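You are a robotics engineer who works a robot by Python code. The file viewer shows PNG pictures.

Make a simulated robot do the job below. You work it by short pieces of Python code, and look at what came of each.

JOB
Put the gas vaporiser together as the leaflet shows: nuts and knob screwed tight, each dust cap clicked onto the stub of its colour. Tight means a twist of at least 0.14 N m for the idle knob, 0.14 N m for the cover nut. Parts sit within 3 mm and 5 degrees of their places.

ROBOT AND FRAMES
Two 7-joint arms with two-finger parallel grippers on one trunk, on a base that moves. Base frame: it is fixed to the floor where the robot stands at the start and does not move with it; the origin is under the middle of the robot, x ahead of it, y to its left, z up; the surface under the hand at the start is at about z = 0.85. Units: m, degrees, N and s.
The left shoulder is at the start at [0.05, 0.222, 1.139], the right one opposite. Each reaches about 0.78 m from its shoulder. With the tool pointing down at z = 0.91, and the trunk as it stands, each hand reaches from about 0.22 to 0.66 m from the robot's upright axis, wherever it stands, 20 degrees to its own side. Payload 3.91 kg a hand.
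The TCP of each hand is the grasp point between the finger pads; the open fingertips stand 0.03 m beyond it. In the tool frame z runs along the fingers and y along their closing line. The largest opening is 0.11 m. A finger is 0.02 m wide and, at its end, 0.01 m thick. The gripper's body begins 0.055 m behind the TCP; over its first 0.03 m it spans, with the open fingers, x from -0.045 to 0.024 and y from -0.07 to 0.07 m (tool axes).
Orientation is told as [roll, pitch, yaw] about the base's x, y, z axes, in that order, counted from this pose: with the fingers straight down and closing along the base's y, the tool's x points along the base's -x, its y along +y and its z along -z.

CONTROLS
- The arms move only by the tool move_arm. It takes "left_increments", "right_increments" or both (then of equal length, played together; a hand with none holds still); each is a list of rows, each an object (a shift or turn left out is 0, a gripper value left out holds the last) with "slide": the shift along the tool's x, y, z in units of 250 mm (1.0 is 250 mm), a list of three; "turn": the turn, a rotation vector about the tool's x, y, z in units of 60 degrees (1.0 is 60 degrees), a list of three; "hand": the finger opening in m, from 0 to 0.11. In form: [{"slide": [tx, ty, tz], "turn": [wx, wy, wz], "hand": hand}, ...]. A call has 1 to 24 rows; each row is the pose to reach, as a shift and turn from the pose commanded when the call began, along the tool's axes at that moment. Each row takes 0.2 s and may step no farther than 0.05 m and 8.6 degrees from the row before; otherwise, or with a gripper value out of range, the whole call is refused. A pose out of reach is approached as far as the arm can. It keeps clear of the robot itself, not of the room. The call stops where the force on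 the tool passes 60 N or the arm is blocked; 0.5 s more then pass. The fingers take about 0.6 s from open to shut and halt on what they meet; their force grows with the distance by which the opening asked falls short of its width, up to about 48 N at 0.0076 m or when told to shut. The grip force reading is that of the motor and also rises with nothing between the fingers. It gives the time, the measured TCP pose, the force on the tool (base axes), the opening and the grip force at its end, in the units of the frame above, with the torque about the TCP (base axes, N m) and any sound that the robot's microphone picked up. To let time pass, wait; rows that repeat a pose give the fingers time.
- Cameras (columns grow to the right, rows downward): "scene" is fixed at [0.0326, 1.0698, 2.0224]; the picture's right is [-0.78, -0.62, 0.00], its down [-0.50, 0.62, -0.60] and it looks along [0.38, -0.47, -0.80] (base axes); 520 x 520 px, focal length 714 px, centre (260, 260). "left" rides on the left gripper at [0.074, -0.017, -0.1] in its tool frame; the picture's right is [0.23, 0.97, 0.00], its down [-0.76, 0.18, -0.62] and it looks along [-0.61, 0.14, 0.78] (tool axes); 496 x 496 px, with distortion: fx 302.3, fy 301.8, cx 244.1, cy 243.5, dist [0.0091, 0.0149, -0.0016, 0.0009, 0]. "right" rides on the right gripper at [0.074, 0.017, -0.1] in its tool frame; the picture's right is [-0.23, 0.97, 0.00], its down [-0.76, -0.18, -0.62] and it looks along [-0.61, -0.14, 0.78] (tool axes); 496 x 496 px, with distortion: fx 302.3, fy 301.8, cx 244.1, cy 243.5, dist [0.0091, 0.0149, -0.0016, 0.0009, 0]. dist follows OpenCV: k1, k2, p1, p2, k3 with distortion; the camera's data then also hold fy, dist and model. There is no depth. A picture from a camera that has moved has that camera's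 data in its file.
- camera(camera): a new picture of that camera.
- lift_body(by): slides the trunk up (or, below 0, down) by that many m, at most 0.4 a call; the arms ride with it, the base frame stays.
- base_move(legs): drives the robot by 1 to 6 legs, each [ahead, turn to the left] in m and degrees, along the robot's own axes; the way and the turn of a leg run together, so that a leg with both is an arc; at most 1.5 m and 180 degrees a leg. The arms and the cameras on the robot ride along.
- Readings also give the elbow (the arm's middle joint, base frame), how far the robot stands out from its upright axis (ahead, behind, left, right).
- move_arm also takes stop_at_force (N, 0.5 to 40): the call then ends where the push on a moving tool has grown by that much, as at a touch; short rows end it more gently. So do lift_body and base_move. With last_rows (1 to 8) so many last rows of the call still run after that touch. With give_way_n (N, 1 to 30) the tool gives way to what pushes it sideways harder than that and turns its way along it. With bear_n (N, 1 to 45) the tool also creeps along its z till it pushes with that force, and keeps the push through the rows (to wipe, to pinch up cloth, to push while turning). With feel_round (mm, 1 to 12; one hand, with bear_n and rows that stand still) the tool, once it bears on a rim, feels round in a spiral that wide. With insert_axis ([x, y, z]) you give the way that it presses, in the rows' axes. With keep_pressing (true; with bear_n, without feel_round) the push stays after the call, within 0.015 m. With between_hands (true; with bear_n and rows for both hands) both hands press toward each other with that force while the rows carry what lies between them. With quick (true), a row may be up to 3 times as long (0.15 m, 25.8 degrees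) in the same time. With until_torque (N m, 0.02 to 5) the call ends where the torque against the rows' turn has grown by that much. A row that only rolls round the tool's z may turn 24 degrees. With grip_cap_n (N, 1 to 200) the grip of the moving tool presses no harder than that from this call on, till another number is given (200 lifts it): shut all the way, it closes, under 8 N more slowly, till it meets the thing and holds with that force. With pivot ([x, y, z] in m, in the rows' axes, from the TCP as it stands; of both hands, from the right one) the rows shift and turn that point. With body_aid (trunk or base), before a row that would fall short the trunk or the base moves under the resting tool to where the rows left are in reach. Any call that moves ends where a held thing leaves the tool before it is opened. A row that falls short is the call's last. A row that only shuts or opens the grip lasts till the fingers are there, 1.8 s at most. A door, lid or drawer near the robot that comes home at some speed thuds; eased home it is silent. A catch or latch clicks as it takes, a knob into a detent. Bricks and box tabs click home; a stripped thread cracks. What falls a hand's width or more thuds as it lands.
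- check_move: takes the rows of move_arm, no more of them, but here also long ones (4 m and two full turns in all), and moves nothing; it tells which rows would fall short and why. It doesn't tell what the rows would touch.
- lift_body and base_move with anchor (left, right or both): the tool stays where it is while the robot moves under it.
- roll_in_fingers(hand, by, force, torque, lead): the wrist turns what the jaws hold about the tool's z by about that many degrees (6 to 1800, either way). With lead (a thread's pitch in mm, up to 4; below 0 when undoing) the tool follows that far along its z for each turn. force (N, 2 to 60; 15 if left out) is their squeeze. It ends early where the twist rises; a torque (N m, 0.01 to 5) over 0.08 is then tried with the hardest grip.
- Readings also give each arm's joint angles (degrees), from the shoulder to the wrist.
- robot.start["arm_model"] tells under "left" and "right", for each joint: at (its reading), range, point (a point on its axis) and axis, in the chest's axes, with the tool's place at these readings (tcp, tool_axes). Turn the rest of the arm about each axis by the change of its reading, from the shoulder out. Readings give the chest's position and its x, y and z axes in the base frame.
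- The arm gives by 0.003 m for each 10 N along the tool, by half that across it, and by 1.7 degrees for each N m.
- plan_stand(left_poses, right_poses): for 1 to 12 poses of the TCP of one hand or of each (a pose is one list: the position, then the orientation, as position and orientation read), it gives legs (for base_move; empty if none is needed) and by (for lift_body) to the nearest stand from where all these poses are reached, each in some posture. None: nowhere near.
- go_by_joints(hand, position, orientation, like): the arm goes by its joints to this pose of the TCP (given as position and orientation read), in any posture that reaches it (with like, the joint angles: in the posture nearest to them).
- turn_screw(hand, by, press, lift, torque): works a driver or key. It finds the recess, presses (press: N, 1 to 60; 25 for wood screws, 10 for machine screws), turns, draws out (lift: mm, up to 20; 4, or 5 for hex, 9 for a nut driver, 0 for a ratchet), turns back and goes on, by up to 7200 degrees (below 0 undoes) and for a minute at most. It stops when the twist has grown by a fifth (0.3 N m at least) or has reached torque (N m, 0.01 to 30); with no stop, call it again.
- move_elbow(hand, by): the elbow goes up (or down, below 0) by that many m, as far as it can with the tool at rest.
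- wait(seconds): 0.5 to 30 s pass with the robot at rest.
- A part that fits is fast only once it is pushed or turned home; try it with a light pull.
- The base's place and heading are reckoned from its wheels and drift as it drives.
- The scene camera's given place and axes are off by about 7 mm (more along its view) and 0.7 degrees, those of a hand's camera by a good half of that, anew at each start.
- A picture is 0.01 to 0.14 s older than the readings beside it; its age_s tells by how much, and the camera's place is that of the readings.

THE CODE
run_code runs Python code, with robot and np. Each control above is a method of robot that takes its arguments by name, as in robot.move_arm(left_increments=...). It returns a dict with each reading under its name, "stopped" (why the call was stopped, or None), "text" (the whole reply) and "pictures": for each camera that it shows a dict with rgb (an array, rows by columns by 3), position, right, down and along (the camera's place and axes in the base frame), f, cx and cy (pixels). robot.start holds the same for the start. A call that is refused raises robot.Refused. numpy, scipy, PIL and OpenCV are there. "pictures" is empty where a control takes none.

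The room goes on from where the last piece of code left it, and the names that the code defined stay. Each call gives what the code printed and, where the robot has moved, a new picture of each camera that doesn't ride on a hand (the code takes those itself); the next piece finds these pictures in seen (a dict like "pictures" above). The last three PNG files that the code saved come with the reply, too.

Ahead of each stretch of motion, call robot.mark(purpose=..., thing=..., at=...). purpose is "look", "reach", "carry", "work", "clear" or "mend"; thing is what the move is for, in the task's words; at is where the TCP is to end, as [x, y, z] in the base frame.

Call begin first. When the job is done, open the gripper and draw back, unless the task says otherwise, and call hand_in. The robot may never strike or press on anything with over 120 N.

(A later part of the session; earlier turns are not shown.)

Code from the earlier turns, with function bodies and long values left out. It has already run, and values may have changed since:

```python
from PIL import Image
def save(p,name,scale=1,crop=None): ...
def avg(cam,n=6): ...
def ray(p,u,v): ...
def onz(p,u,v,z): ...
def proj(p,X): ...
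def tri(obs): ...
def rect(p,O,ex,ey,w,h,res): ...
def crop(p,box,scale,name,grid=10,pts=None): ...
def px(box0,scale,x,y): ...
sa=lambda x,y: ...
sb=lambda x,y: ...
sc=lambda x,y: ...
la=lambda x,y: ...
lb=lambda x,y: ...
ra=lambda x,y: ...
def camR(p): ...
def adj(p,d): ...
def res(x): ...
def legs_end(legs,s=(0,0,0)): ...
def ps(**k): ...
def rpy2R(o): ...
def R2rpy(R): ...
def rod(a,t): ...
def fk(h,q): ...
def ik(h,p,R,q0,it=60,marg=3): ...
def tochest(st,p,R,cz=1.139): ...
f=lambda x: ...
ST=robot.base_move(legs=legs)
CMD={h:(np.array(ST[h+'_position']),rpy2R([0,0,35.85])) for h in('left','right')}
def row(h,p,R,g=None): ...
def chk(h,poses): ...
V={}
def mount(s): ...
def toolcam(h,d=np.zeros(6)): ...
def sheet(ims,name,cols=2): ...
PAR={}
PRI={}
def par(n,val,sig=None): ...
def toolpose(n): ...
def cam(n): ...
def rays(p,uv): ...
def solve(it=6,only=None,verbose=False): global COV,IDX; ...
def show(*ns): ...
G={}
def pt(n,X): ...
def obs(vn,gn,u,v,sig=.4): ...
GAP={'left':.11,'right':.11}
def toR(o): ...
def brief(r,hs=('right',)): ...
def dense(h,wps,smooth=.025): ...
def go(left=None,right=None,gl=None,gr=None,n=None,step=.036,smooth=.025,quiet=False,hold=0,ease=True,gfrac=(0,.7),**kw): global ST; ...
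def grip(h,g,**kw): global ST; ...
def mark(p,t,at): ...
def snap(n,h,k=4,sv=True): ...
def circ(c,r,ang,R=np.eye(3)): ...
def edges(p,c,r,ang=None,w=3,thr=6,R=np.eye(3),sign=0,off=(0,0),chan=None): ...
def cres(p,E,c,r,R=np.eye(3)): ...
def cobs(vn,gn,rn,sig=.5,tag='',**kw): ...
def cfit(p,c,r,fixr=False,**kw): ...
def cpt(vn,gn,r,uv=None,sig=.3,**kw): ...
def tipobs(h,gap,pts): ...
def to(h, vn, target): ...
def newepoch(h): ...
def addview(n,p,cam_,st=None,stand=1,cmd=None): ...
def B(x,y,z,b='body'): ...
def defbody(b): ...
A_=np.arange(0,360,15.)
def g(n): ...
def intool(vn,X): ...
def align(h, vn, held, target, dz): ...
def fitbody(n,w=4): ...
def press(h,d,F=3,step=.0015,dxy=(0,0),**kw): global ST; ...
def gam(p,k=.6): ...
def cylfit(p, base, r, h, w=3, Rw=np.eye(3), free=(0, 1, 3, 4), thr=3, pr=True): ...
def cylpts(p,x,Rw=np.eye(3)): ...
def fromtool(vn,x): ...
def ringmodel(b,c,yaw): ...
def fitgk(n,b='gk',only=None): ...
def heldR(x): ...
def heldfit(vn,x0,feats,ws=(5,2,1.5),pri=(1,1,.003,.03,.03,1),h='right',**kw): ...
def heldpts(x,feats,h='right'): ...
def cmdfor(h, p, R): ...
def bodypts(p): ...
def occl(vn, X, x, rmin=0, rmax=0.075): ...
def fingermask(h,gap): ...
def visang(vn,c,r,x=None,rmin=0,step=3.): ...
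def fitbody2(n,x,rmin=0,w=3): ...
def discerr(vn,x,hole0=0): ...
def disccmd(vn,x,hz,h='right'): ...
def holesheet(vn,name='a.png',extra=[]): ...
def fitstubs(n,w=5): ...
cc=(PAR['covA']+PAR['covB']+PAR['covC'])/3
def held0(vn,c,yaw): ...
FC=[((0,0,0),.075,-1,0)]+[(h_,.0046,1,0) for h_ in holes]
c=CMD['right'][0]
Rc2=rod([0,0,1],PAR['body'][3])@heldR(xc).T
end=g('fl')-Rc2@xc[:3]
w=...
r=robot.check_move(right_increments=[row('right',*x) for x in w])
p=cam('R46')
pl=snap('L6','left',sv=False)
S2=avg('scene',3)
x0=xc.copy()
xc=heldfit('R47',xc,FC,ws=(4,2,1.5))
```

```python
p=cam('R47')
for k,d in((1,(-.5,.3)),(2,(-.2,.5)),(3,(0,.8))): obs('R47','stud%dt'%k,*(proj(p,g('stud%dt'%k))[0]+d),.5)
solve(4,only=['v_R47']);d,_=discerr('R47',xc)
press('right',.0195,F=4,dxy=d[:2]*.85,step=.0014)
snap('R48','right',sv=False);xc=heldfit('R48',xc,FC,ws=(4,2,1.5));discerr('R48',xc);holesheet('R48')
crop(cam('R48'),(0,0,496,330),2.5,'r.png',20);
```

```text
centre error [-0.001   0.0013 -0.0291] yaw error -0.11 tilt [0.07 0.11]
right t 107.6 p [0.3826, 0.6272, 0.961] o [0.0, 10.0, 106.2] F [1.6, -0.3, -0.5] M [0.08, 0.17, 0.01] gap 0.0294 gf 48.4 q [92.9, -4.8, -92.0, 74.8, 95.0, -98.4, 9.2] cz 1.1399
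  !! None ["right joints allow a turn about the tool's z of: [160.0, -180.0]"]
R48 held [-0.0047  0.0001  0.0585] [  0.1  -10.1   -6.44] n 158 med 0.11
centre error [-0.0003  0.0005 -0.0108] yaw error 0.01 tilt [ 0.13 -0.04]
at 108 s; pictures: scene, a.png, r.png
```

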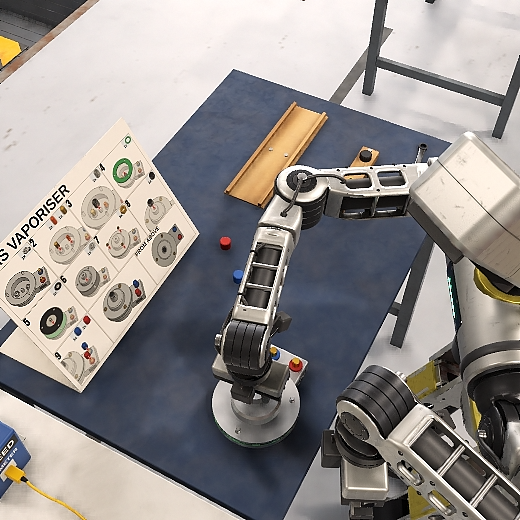

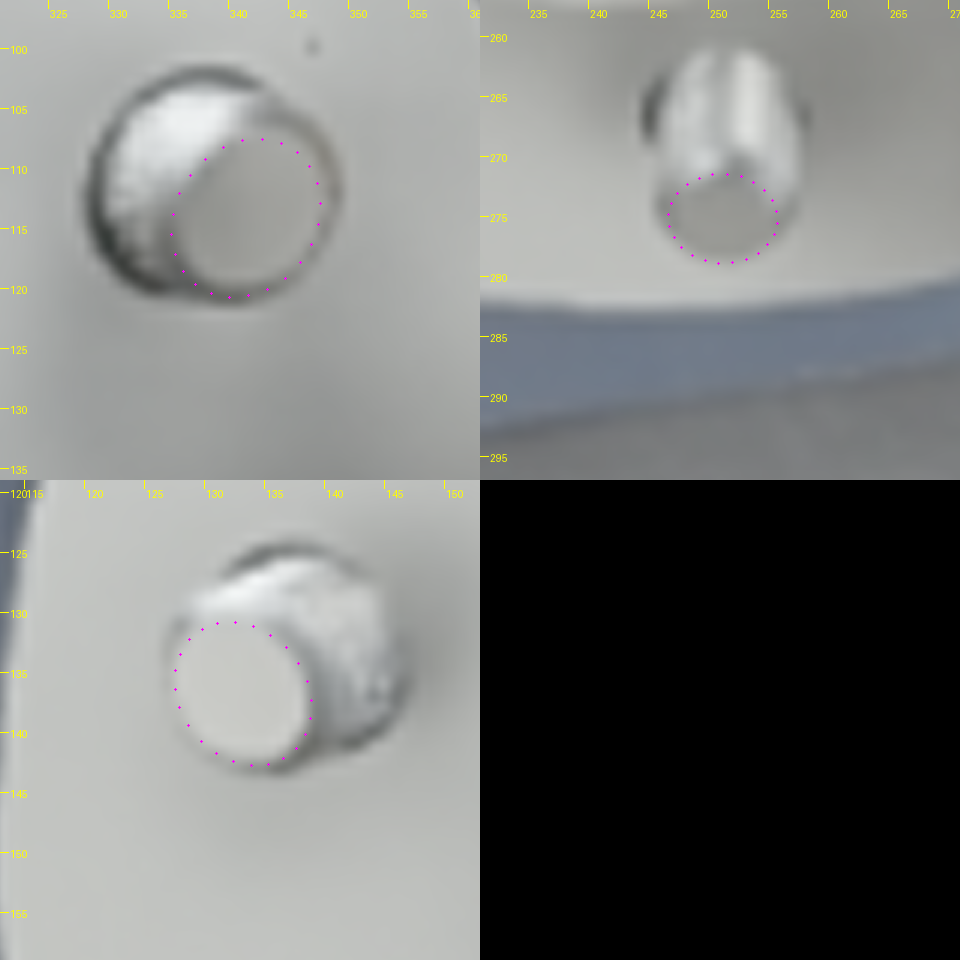

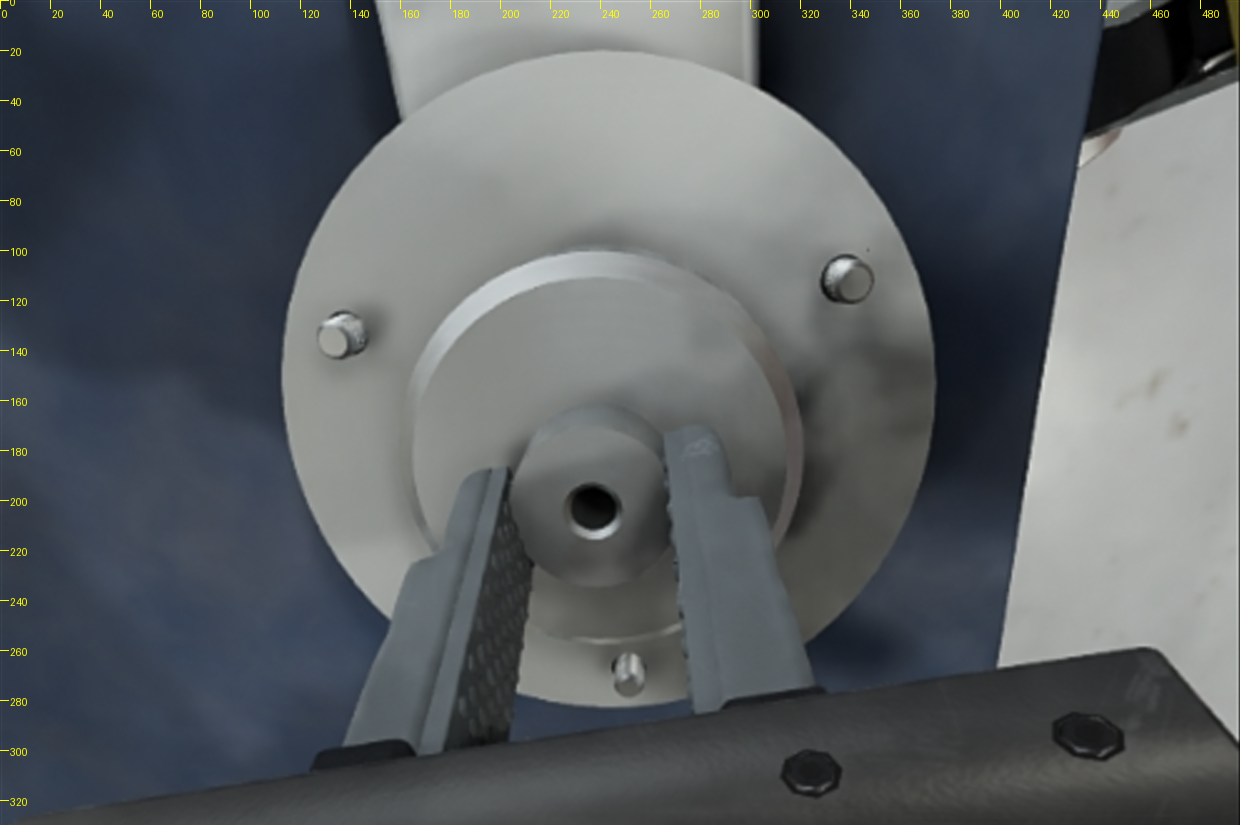

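```python
press('right',.003,F=4,step=.001)
snap('R49','right',sv=False);xc=heldfit('R49',xc,FC[:1],ws=(3,1.5));discerr('R49',xc)
c=CMD['right'][0]
mark('clear','cover',c+[0,0,.04])
grip('right',.044)
go(right=[(c+[0,0,.035],None)],n=2,quiet=True)
snap('R50','right',sv=False);crop(cam('R50'),(60,0,440,300),3,'b.png',20,bodypts(cam('R50')))
# top views of the nuts
def topview(vn,c,s=.016,px_=400,yaw=0):
    ex=np.array([np.cos(np.radians(yaw)),np.sin(np.radians(yaw)),0]);ey=np.array([ex[1],-ex[0],0])
    return Image.fromarray(rect(cam(vn),np.array(c)-s*ex-s*ey,ex,ey,2*s,2*s,2*s/px_).astype(np.uint8))
sheet([topview('R0',PAR[k]) for k in('nut1','nut2','nut3')]+[topview('R43',PAR['nut1']),topview('L0',PAR['nut1']),topview('R0',PAR['knob'],.025)],'a.png',3)
p=cam('R43')
for z in(.018,.019,.02): cfit(p,cc+[0,0,z],.042,w=2,thr=3)
tc=toolcam('right',PAR['c_right'])
for u,v in[(246,176.7),(267,178),(273,203),(280,204),(196,217),(184,222)]:
    o,d=ray(tc,u,v);print(u,v,[o+d*(x-o[0])/d[0] for x in(.0096,.006)])
```

```text
right t 108.7 p [0.3825, 0.6272, 0.961] o [0.0, 10.0, 106.2] F [-0.6, -0.6, -1.7] M [0.06, 0.05, -0.01] gap 0.0294 gf 48.0 q [92.9, -4.8, -91.9, 74.8, 94.9, -98.5, 9.2] cz 1.1398
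  !! stopped in row 3 (right hand): the force on the tool changed by as much as was asked; the commanded pose now lies on the row's line, as far along as the tool got ["right joints allow a turn about the tool's z of: [160.0, -180.0]", "stopped in row 3 (right hand): the force on the tool changed by as much as was asked; the commanded pose now lies on the row's line, as far along as the tool got"]
R49 held [-0.0048  0.0002  0.0584] [-0.08 -9.9  -6.44] n 108 med 0.10
centre error [-0.0001  0.0005 -0.0109] yaw error -0.02 tilt [-0.09  0.11]
right t 109.3 p [0.3826, 0.6272, 0.9611] o [0.0, 9.9, 106.2] F [0.2, 0.1, -0.7] M [0.02, 0.0, 0.01] gap 0.0444 gf 0.0 q [92.9, -4.8, -91.9, 74.8, 94.9, -98.5, 9.2] cz 1.1399
  !! None ['left_mean force: [0.0, -0.24, 0.13]', 'right_mean force: [-0.21, -0.12, -0.64]', "right joints allow a turn about the tool's z of: [160.0, -180.0]"]
cfit [0.449  0.2772 0.8746] r 0.04290 n 32 med 0.09
cfit [0.4486 0.2772 0.8756] r 0.04267 n 34 med 0.10
cfit [0.4484 0.2772 0.8766] r 0.04246 n 33 med 0.08
246 176.7 [array([0.0096, 0.0062, 0.0305]), array([0.006 , 0.0054, 0.038 ])]
267 178 [array([0.0096, 0.0161, 0.0248]), array([0.006 , 0.0159, 0.0319])]
273 203 [array([0.0096, 0.0173, 0.002 ]), array([0.006 , 0.0172, 0.0079])]
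280 204 [array([0.0096, 0.02  , 0.0003]), array([0.006 , 0.02  , 0.0061])]
196 217 [array([ 0.0096, -0.0155,  0.0026]), array([ 0.006 , -0.0175,  0.0085])]
184 222 [array([ 0.0096, -0.0205,  0.0004]), array([ 0.006 , -0.0228,  0.0062])]
at 110 s; pictures: scene, b.png, a.png
```

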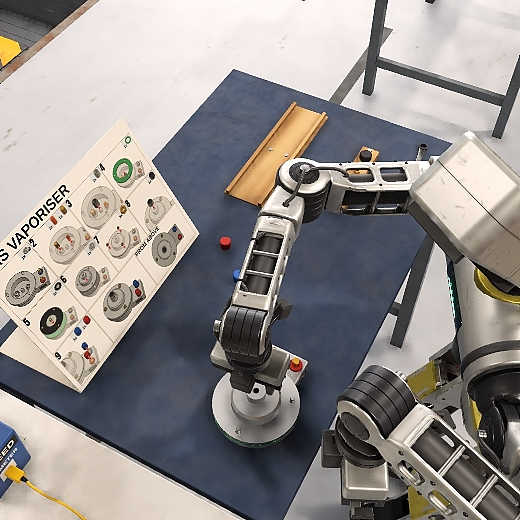

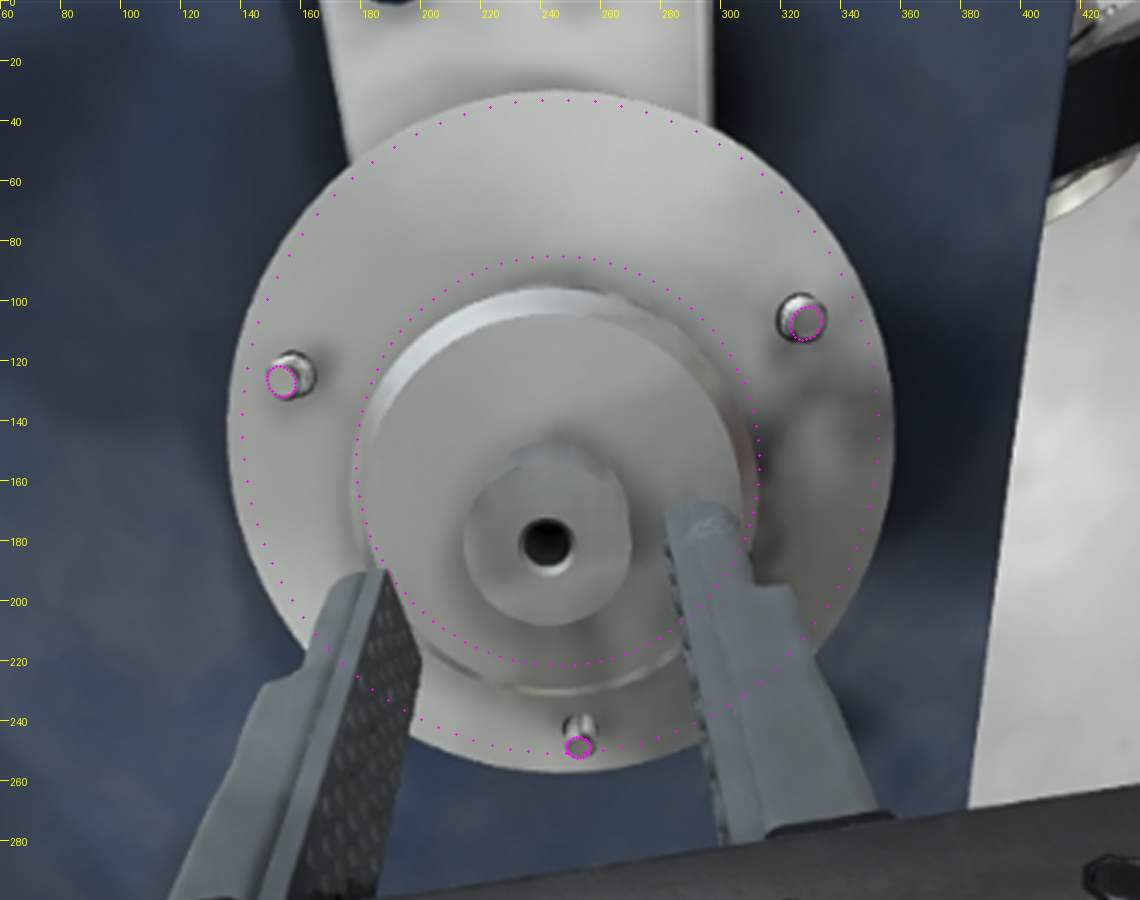

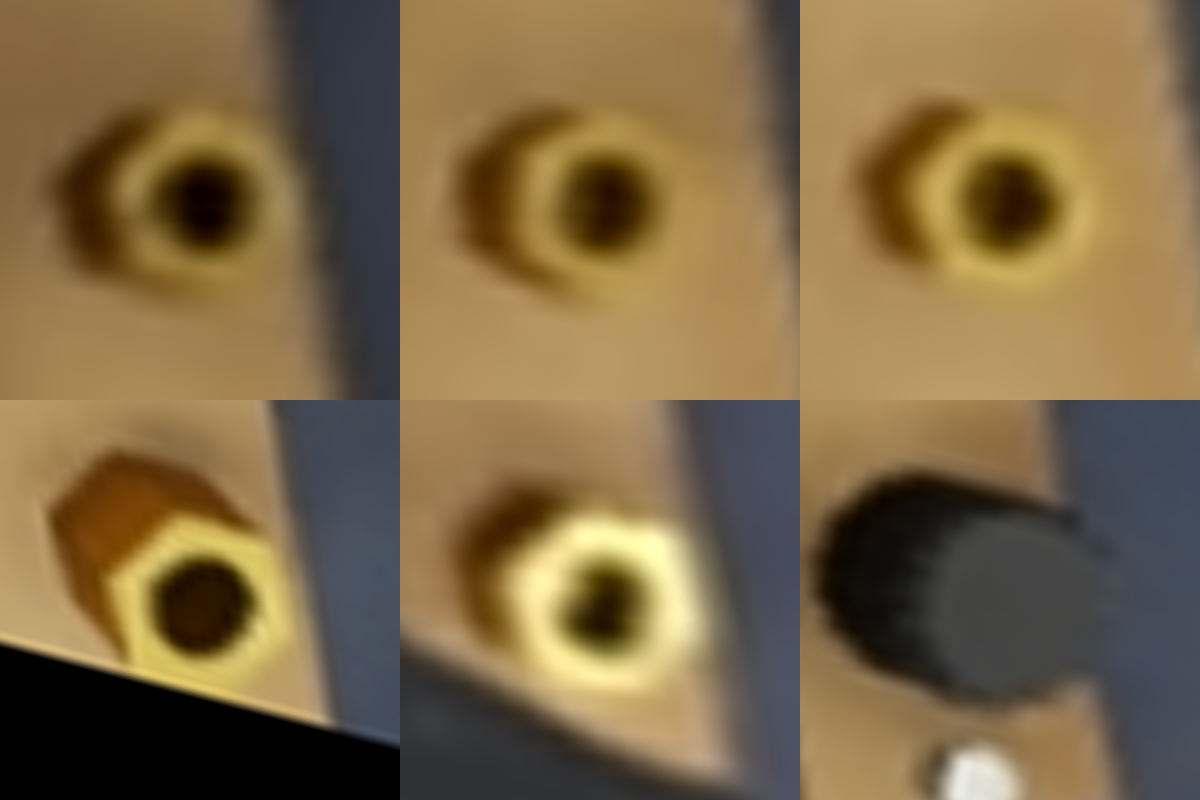

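```python
for k,uv in((1,(328.2,107.2)),(2,(253,248.9)),(3,(153.7,126.8))): obs('R50','stud%dt'%k,*uv,.5)
pt('boss',g('fl')+[0,0,.0493]);PRI['boss'][1][2]=.0006;cpt('R50','boss',.016,w=3,thr=2);solve(4);show('boss','body')
n1=PAR['nut1'].copy();Rn=rpy2R([0,0,45]);c=CMD['right'][0]
w=[(c+[.02,-.06,.01],[0,8,100]),cmdfor('right',n1+[-.01,.04,.1],Rn),cmdfor('right',n1+[0,0,.06],Rn)]
def ok(h,w):
    r=robot.check_move(**{h+'_increments':[row(h,p,CMD[h][1] if R is None else toR(R)) for p,R in w]});print(r['text']);assert r['text'].startswith('every row')
ok('right',w)
mark('reach','cover nut',n1+[0,0,.026])
go(right=w,gr=.028,smooth=.04)
snap('R51','right');sheet([topview('R51',PAR[k]) for k in('nut1','nut2','nut3')],'a.png',3)
```

```text
cfit [0.3834 0.6227 0.9406] r 0.01616 n 44 med 0.11
boss [0.3832 0.6231 0.9406] +- [0.0003 0.0004 0.0006]
body [0.3834 0.6228 0.8914 1.7421] +- [0.0002 0.0002 0.0004 0.0013]
every row is in reach
right t 114.4 p [0.5644, 0.0985, 0.9362] o [0.0, 0.2, 45.3] F [0.5, -0.4, -0.6] M [-0.02, 0.0, 0.03] gap 0.028 gf 0.0 q [88.9, 111.6, -91.5, 123.6, 89.0, -87.8, 2.7] cz 1.1371
  !! None ["right joints allow a turn about the tool's z of: [170.0, -170.0]"]
at 114 s; pictures: scene, r.png, a.png
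```

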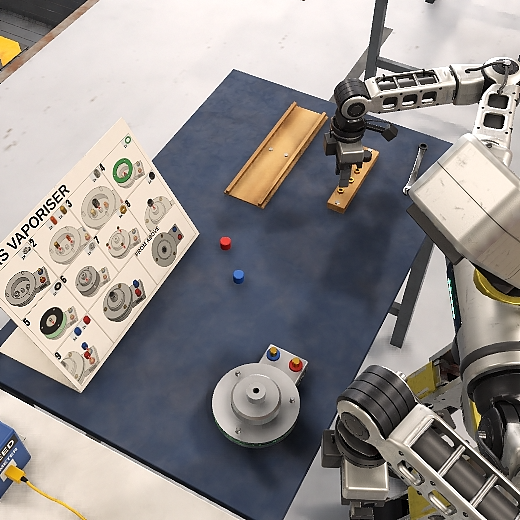

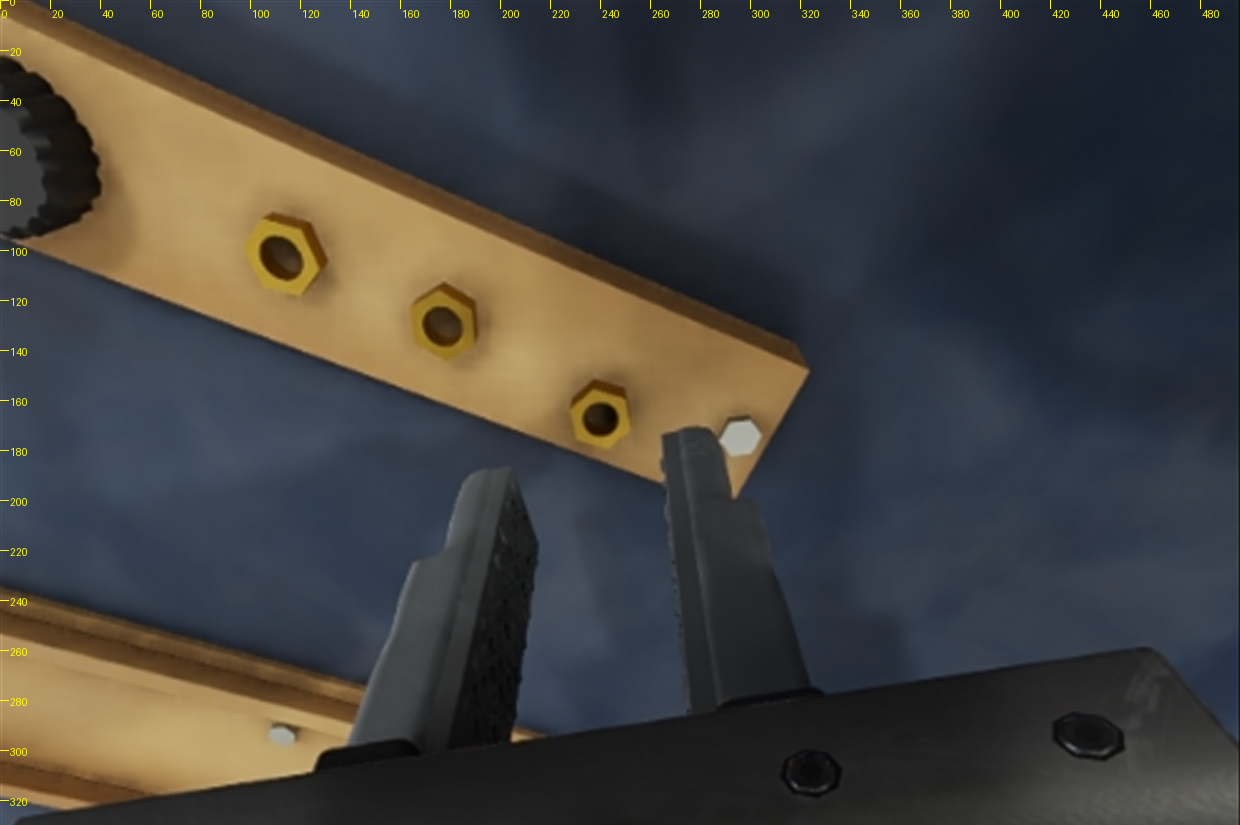

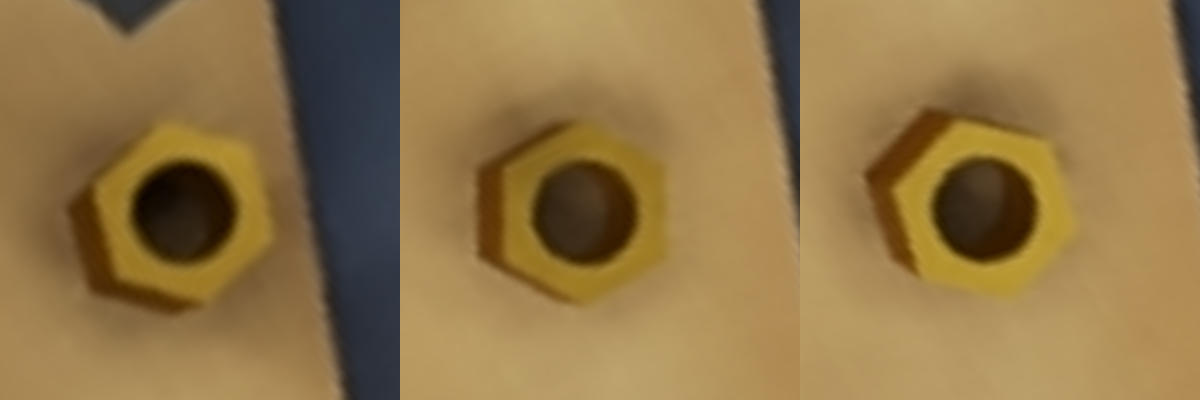

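```python
for k,uv in dict(nut1=(240,167.3),nut2=(177,130.5),nut3=(112.5,103.3)).items(): cpt('R51',k,.0042,uv,w=2,sign=1)
solve(5);show('nut1','nut2','nut3','knob')
p=cam('R51');n1=PAR['nut1'].copy()
for hh in(.006,.007,.008): print(hh,np.linalg.norm((onz(p,237.7,151.6,n1[2]-hh)-n1)[:2]))
go(right=[(align('right','R51',np.array([0,0,.026]),n1,0),rod([0,0,1],np.radians(-2))@CMD['right'][1])],gr=.023,n=4)
snap('R52','right',sv=False);cpt('R52','nut1',.0042,w=4,sign=1);solve(4);show('nut1');d=intool('R52',PAR['nut1']);print(d)
ims=[crop(cam('R52'),(195,160,285,230),6,None)]
if np.abs(d-[0,0,.026]).max()<.0013:
    grip('right',0,grip_cap_n=20)
    snap('R53','right',sv=False);ims.append(crop(gam(cam('R53')),(195,160,285,230),6,None))
sheet(ims,'a.png')
```

```text
cfit [0.5629 0.0977 0.8751] r 0.00420 n 48 med 0.01
cfit [0.5632 0.0579 0.8753] r 0.00424 n 48 med 0.08
cfit [0.5687 0.0246 0.8745] r 0.00423 n 48 med 0.08
nut1 [0.5639 0.0984 0.8748] +- [0.0005 0.0004 0.0008]
nut2 [0.5642 0.0586 0.8748] +- [0.0007 0.0005 0.0014]
nut3 [0.5697 0.0251 0.8742] +- [0.0009 0.0007 0.0017]
knob [ 0.579  -0.0238  0.8812] +- [0.0014 0.0012 0.002 ]
0.006 0.007411190001935253
0.007 0.007027008772603666
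0.008 0.0066444016406333765
right t 115.6 p [0.5637, 0.0973, 0.8998] o [-0.1, 0.0, 43.0] F [0.5, -0.2, 1.2] M [0.02, 0.0, -0.02] gap 0.0231 gf 0.0 q [85.7, 111.0, -97.0, 123.3, 85.2, -80.0, 5.4] cz 1.1371
  !! None ["right joints allow a turn about the tool's z of: [160.0, -170.0]"]
cfit [0.5641 0.0966 0.8748] r 0.00416 n 48 med 0.08
nut1 [0.5641 0.0981 0.8745] +- [0.0005 0.0004 0.0007]
[-0.0002 -0.0006  0.0248]
right t 116.5 p [0.5635, 0.098, 0.9003] o [-0.1, 0.0, 43.0] F [-0.5, 0.4, 0.9] M [-0.05, -0.01, -0.01] gap 0.0123 gf 16.7 q [85.7, 111.0, -96.8, 123.3, 85.3, -80.1, 5.4] cz 1.1371
  !! None ['left_mean force: [-0.22, 0.04, -0.29]', 'right_mean force: [0.05, -0.17, -0.05]', "right joints allow a turn about the tool's z of: [160.0, -170.0]"]
at 117 s; pictures: scene, a.png
```

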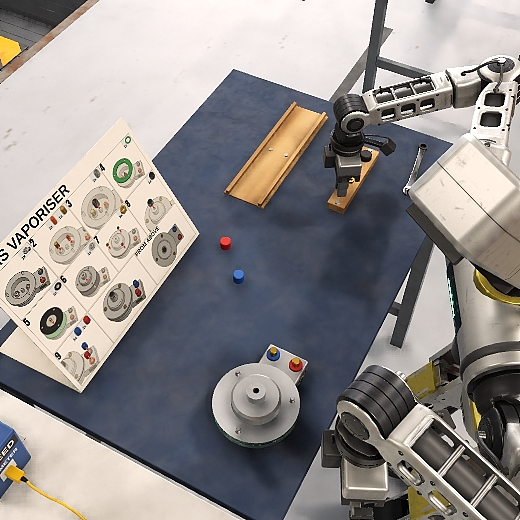

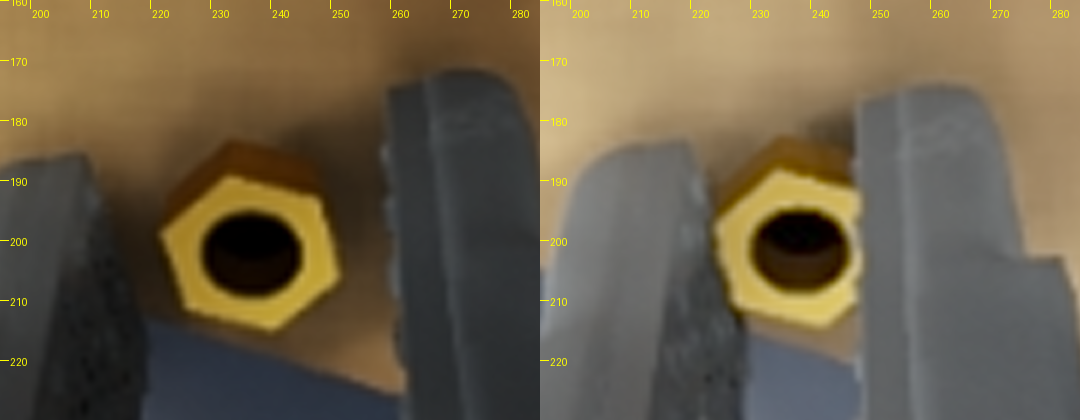

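```python
def tview(vn): h=V[vn]['cam'];return dict(toolcam(h,PAR['c_'+h]),rgb=V[vn]['p']['rgb'])
def nutintool(vn,z,w=3):
    c,r=cfit(tview(vn),[0,0,z],.0042,w=w,sign=1,thr=3);return c
hn=nutintool('R53',intool('R53',PAR['nut1'])[2]);NH=.006
yb=np.degrees(PAR['body'][3]);yc=yb-60;R1_=rpy2R([0,0,yc+45]);s=g('stud1t');end=s-R1_@(hn+[0,0,NH]);c=CMD['right'][0]
w=[(c+[-.005,.015,.06],None),([.43,.42,.99],[0,0,70]),cmdfor('right',end+[0,-.012,.045],R1_),cmdfor('right',end+[0,0,.014],R1_)]
ok('right',w+[cmdfor('right',end,[0,0,yc-60])])
mark('carry','cover nut',end)
go(right=w,smooth=.04)
snap('R54','right');nutintool('R54',hn[2])
FCb=[((0,0,0),.075,-1,0)]
par('hc',.0108,.001);par('rco',.075,.0003);G['cf']=(['body','hc','boss'],lambda:np.r_[PAR['boss'][:2],PAR['body'][2]+PAR['hc'][0]])
def fitcover(n,w=4):
    for ww in(w,1.5):
        cobs(n,'cf','rco',w=ww,sign=-1,sig=.8,ang=visang(n,g('cf'),.075));solve(4,only=['v_'+n])
fitcover('R50',2);fitcover('R54');solve(4);show('hc','boss','rco')
print(intool('R54',g('stud1t')),hn)
crop(gam(cam('R54')),(195,150,285,230),10,'a.png',5,bodypts(cam('R54')));
```

```text
cfit [-0.      0.0001  0.0248] r 0.00419 n 48 med 0.09
every row is in reach
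right t 120.7 p [0.3351, 0.5821, 0.9557] o [-0.2, -0.2, 84.8] F [0.1, -0.4, 0.5] M [0.0, -0.02, 0.01] gap 0.0122 gf 16.5 q [92.0, 4.8, -90.8, 100.6, 91.5, -89.1, 46.8] cz 1.1399
  !! None ["right joints allow a turn about the tool's z of: [120.0, -210.0]"]
cfit [-0.0004  0.0007  0.0248] r 0.00372 n 29 med 0.20
hc [0.0108] +- [0.0005]
boss [0.3832 0.6228 0.941 ] +- [0.0002 0.0003 0.0005]
rco [0.0749] +- [0.0002]
[-0.0017 -0.0003  0.0447] [-0.      0.0001  0.0248]
at 121 s; pictures: scene, r.png, a.png
```

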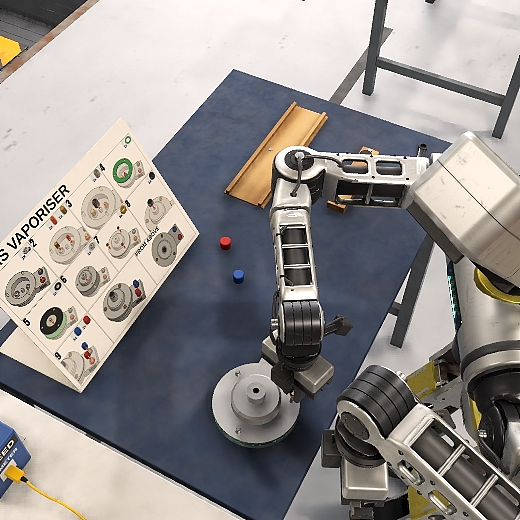

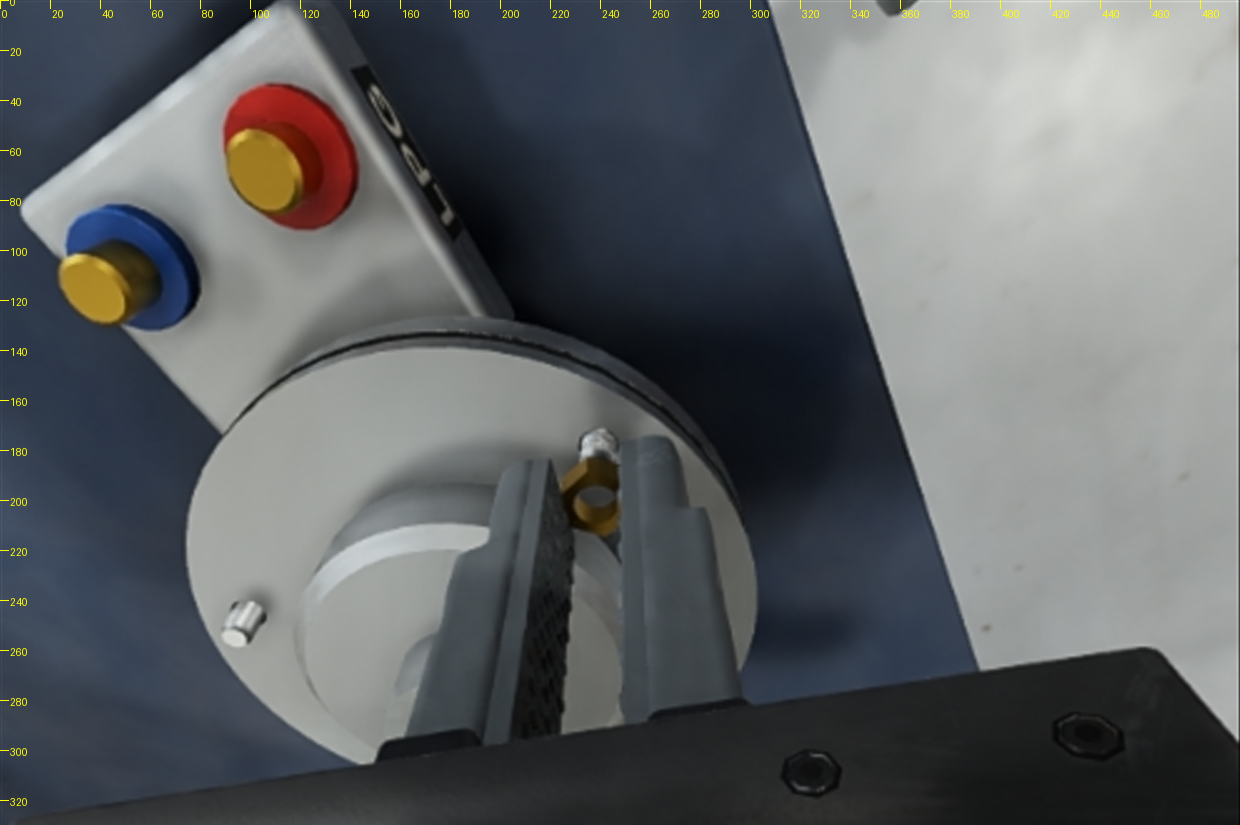

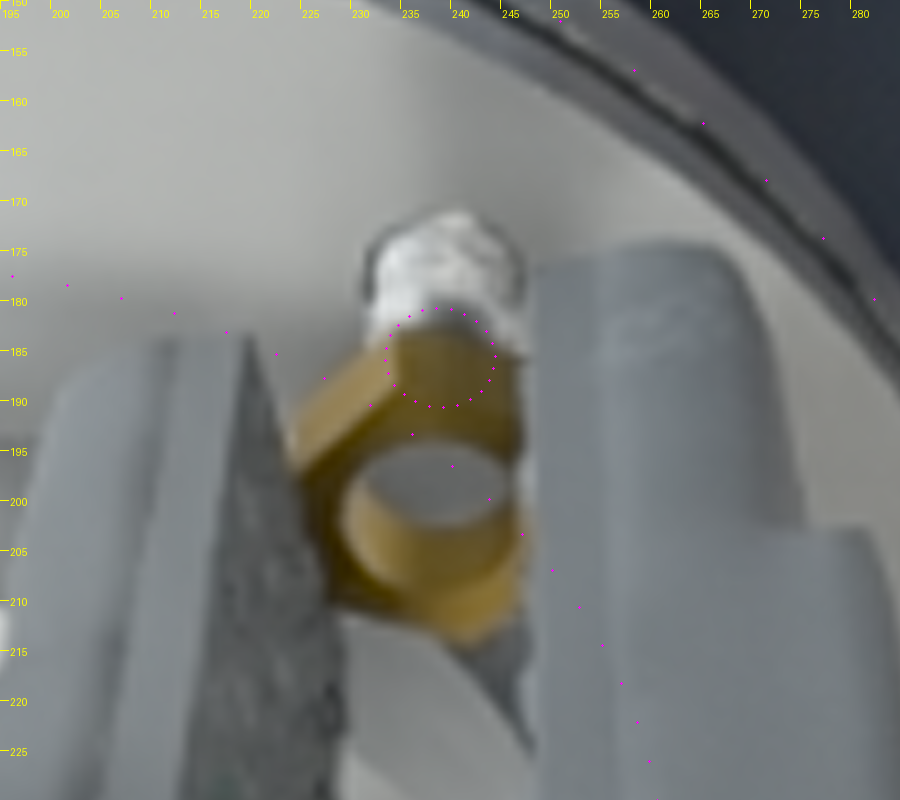

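```python
fitstubs('R54',3);obs('R54','stud3t',94.3,253.9,.4);obs('R54','stud1t',239,185.2,.5);solve(4)
print(intool('R54',g('stud1t')))
t=align('right','R54',hn+[0,0,NH],g('stud1t'),.003)
go(right=[(t,None)],n=2,quiet=True)
snap('R55','right',sv=False);fitcover('R55');fitstubs('R55',3);d=align('right','R55',hn+[0,0,NH],g('stud1t'),0)-CMD['right'][0];print(d)
press('right',-d[2]+.005,F=2,dxy=d[:2]*.8,step=.0008)
snap('R56','right',sv=False);fitcover('R56');fitstubs('R56',3);print(intool('R56',g('stud1t')))
sheet([crop(gam(cam(n)),(210,165,265,220),10,None,5,bodypts(cam(n))) for n in('R55','R56')],'a.png')
```

```text
cfit [0.3787 0.5136 0.8969] r 0.00699 n 43 med 0.11
cfit [0.4236 0.5212 0.8969] r 0.00682 n 40 med 0.12
[-0.0018 -0.0001  0.0452]
cfit [0.3788 0.5136 0.8968] r 0.00699 n 45 med 0.09
cfit [0.4239 0.5212 0.8968] r 0.00685 n 42 med 0.15
[ 0.0003 -0.0007 -0.003 ]
right t 122.5 p [0.3369, 0.5845, 0.9432] o [-0.1, -0.3, 84.8] F [-0.2, -0.3, 1.6] M [-0.01, 0.03, 0.0] gap 0.0122 gf 16.8 q [90.7, 4.6, -91.9, 99.9, 90.1, -88.0, 46.3] cz 1.1399
  !! stopped in row 3 (right hand): the force on the tool changed by as much as was asked; the commanded pose now lies on the row's line, as far along as the tool got ["right joints allow a turn about the tool's z of: [120.0, -210.0]", "stopped in row 3 (right hand): the force on the tool changed by as much as was asked; the commanded pose now lies on the row's line, as far along as the tool got"]
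cfit [0.3789 0.5136 0.8968] r 0.00700 n 47 med 0.09
cfit [0.424  0.5213 0.8968] r 0.00685 n 42 med 0.14
[0.001  0.0007 0.0327]
at 123 s; pictures: scene, a.png
```

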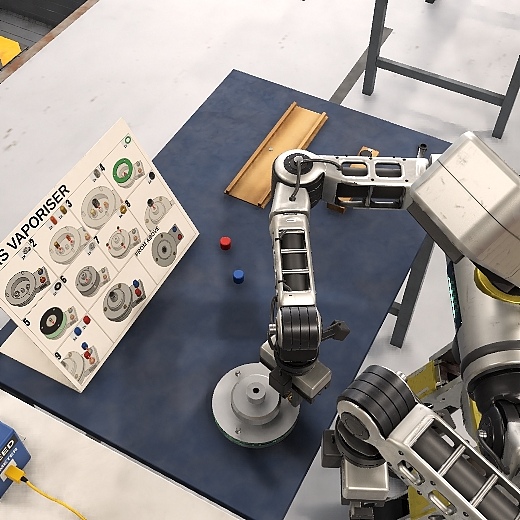

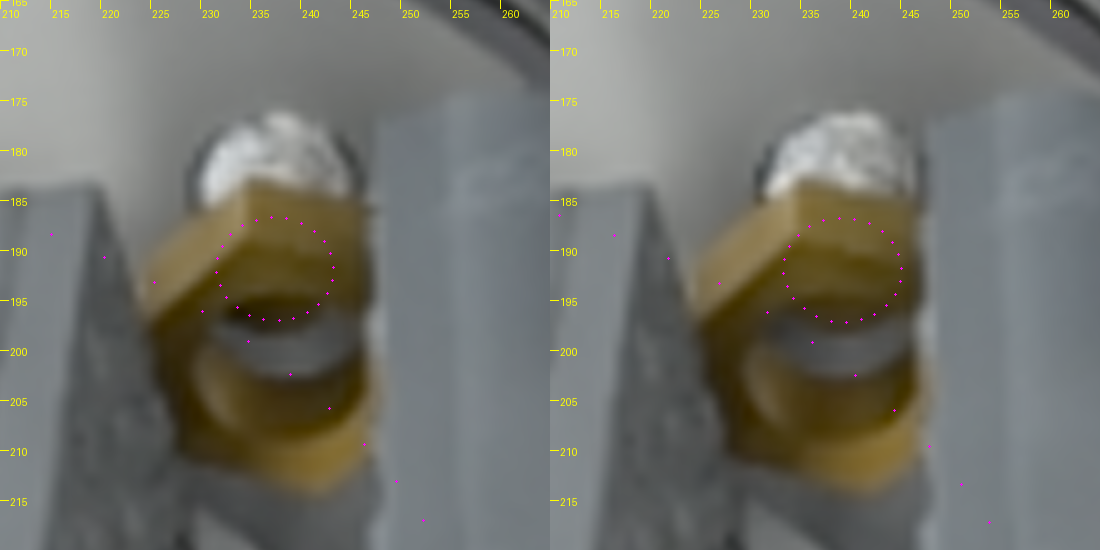

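```python
r=robot.wait(seconds=.5);brief(r)
```

```text
right t 123.1 p [0.3368, 0.5845, 0.9431] o [-0.1, -0.3, 84.8] F [-0.9, -1.2, 0.2] M [-0.05, -0.01, 0.01] gap 0.0122 gf 17.4 q [90.7, 4.6, -91.9, 99.9, 90.1, -88.0, 46.3] cz 1.1399
  !! None ['left_mean force: [-0.03, -0.16, -0.17]', 'right_mean force: [-0.16, -0.44, 1.17]']
at 123 s; pictures: scene
```

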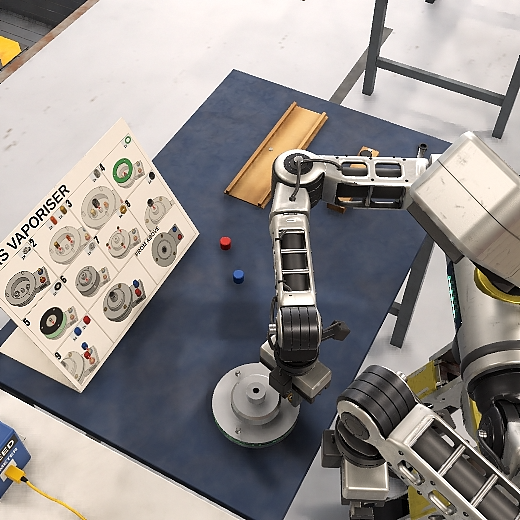

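```python
Rt=CMD['right'][1]
go(right=[(CMD['right'][0]+Rt@[.0014,.0005,0],None)],n=1,quiet=True)
press('right',.004,F=3,step=.0007)
snap('R57','right',sv=False);fitcover('R57');fitstubs('R57',3);print(intool('R57',g('stud1t')))
sheet([crop(gam(cam(n)),(210,165,265,220),10,None,5,bodypts(cam(n))) for n in('R56','R57')],'a.png')
```

```text
right t 125.5 p [0.335, 0.5834, 0.9401] o [-0.2, -0.2, 84.8] F [0.6, -1.2, -0.5] M [-0.02, -0.05, 0.0] gap 0.0122 gf 17.4 q [90.3, 4.6, -92.3, 100.1, 89.5, -87.7, 46.6] cz 1.1399
  !! stopped in row 6 (right hand): the force on the tool changed by as much as was asked; the commanded pose now lies on the row's line, as far along as the tool got ["right joints allow a turn about the tool's z of: [120.0, -210.0]", "stopped in row 6 (right hand): the force on the tool changed by as much as was asked; the commanded pose now lies on the row's line, as far along as the tool got"]
cfit [0.3787 0.5135 0.8968] r 0.00704 n 45 med 0.07
cfit [0.4252 0.5215 0.8968] r 0.00587 n 38 med 0.07
[-0.     -0.0001  0.0284]
at 126 s; pictures: scene, a.png
```

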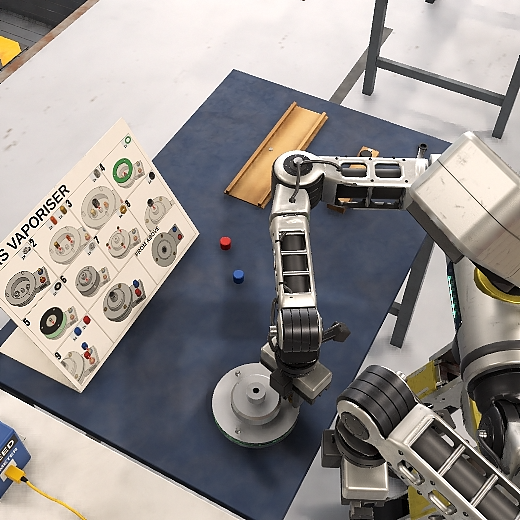

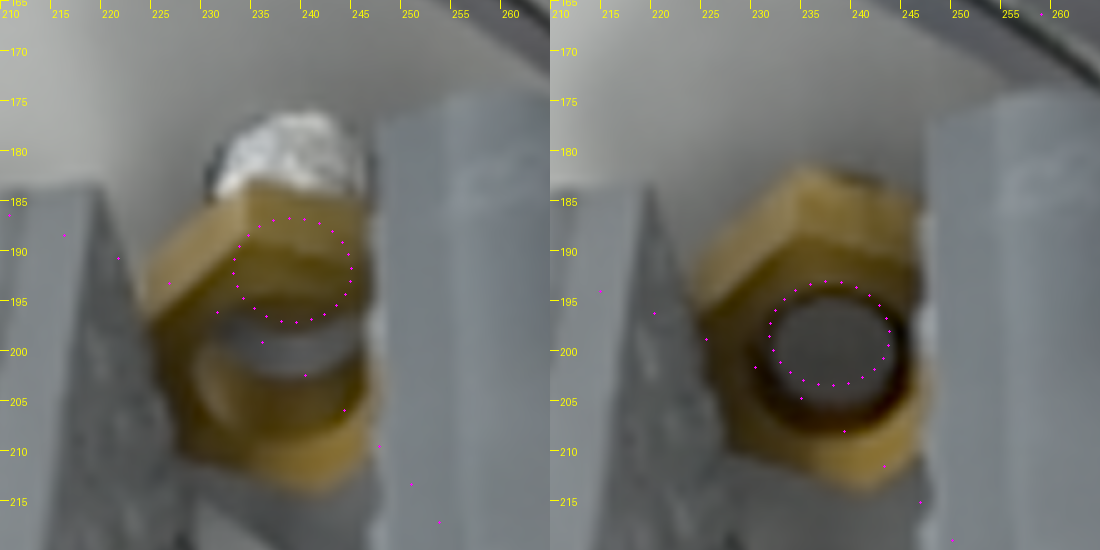

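```python
def yawof(R): return R2rpy(R)[2]
def turn(h,deg,dz=0,first=None,per=20,dxy=(0,0),**kw):
    # deg>0: clockwise seen from above; first: a row that only works the grip
    global ST
    c,R=CMD[h];n=int(np.ceil(abs(deg)/per-1e-6));rows=[]
    if first is not None: rows.append({'hand':first});GAP[h]=first
    dv=np.array([dxy[0],dxy[1],dz])
    for i in range(1,n+1): rows.append(row(h,c+dv*i/n,R@rod([0,0,1],np.radians(deg*i/n))))
    ST=robot.move_arm(**{h+'_increments':rows},**kw);k=1
    if ST['stopped']: k=((yawof(R)-ST[h+'_orientation'][2]-deg/2+180)%360-180+deg/2)/deg
    CMD[h]=(c+dv*k,R@rod([0,0,1],np.radians(deg*k)))
    ex=[l for l in ST['text'].split('\n') if not any(l.startswith(k_+':') for k_ in robot.start) and 'joints allow' not in l]
    print('%+4.0f t%.1f'%(deg*k,ST['clock']),ST[h+'_position'],'yaw',ST[h+'_orientation'][2],'F',ST[h+'_wrist_force'],'Mz',ST[h+'_moment'][2],'gap',ST[h+'_finger_gap'],ST[h+'_finger_force'],ex or '')
    return ST['stopped']
mark('work','cover nut',CMD['right'][0]-[0,0,.004])
turn('right',75,dz=-.0009,per=19,until_torque=.12)
ims=[];snap('R58','right',sv=False);ims.append(crop(gam(cam('R58')),(205,165,270,225),8,None,5))
if not ST['stopped']:
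    turn('right',-60,first=.0185,grip_cap_n=200,dz=.0005)
    snap('R59','right');ims.append(crop(gam(cam('R59')),(205,165,270,225),8,None,5))
sheet(ims,'a.png')
```

```text
+75 t126.8 [0.3351, 0.5834, 0.9399] yaw 9.8 F [-0.1, 0.8, 0.2] Mz 0.02 gap 0.0122 17.5 
 -60 t128.2 [0.3349, 0.5833, 0.9397] yaw 69.8 F [-0.4, -0.8, 0.4] Mz -0.02 gap 0.0185 0.0
at 128 s; pictures: scene, r.png, a.png
```

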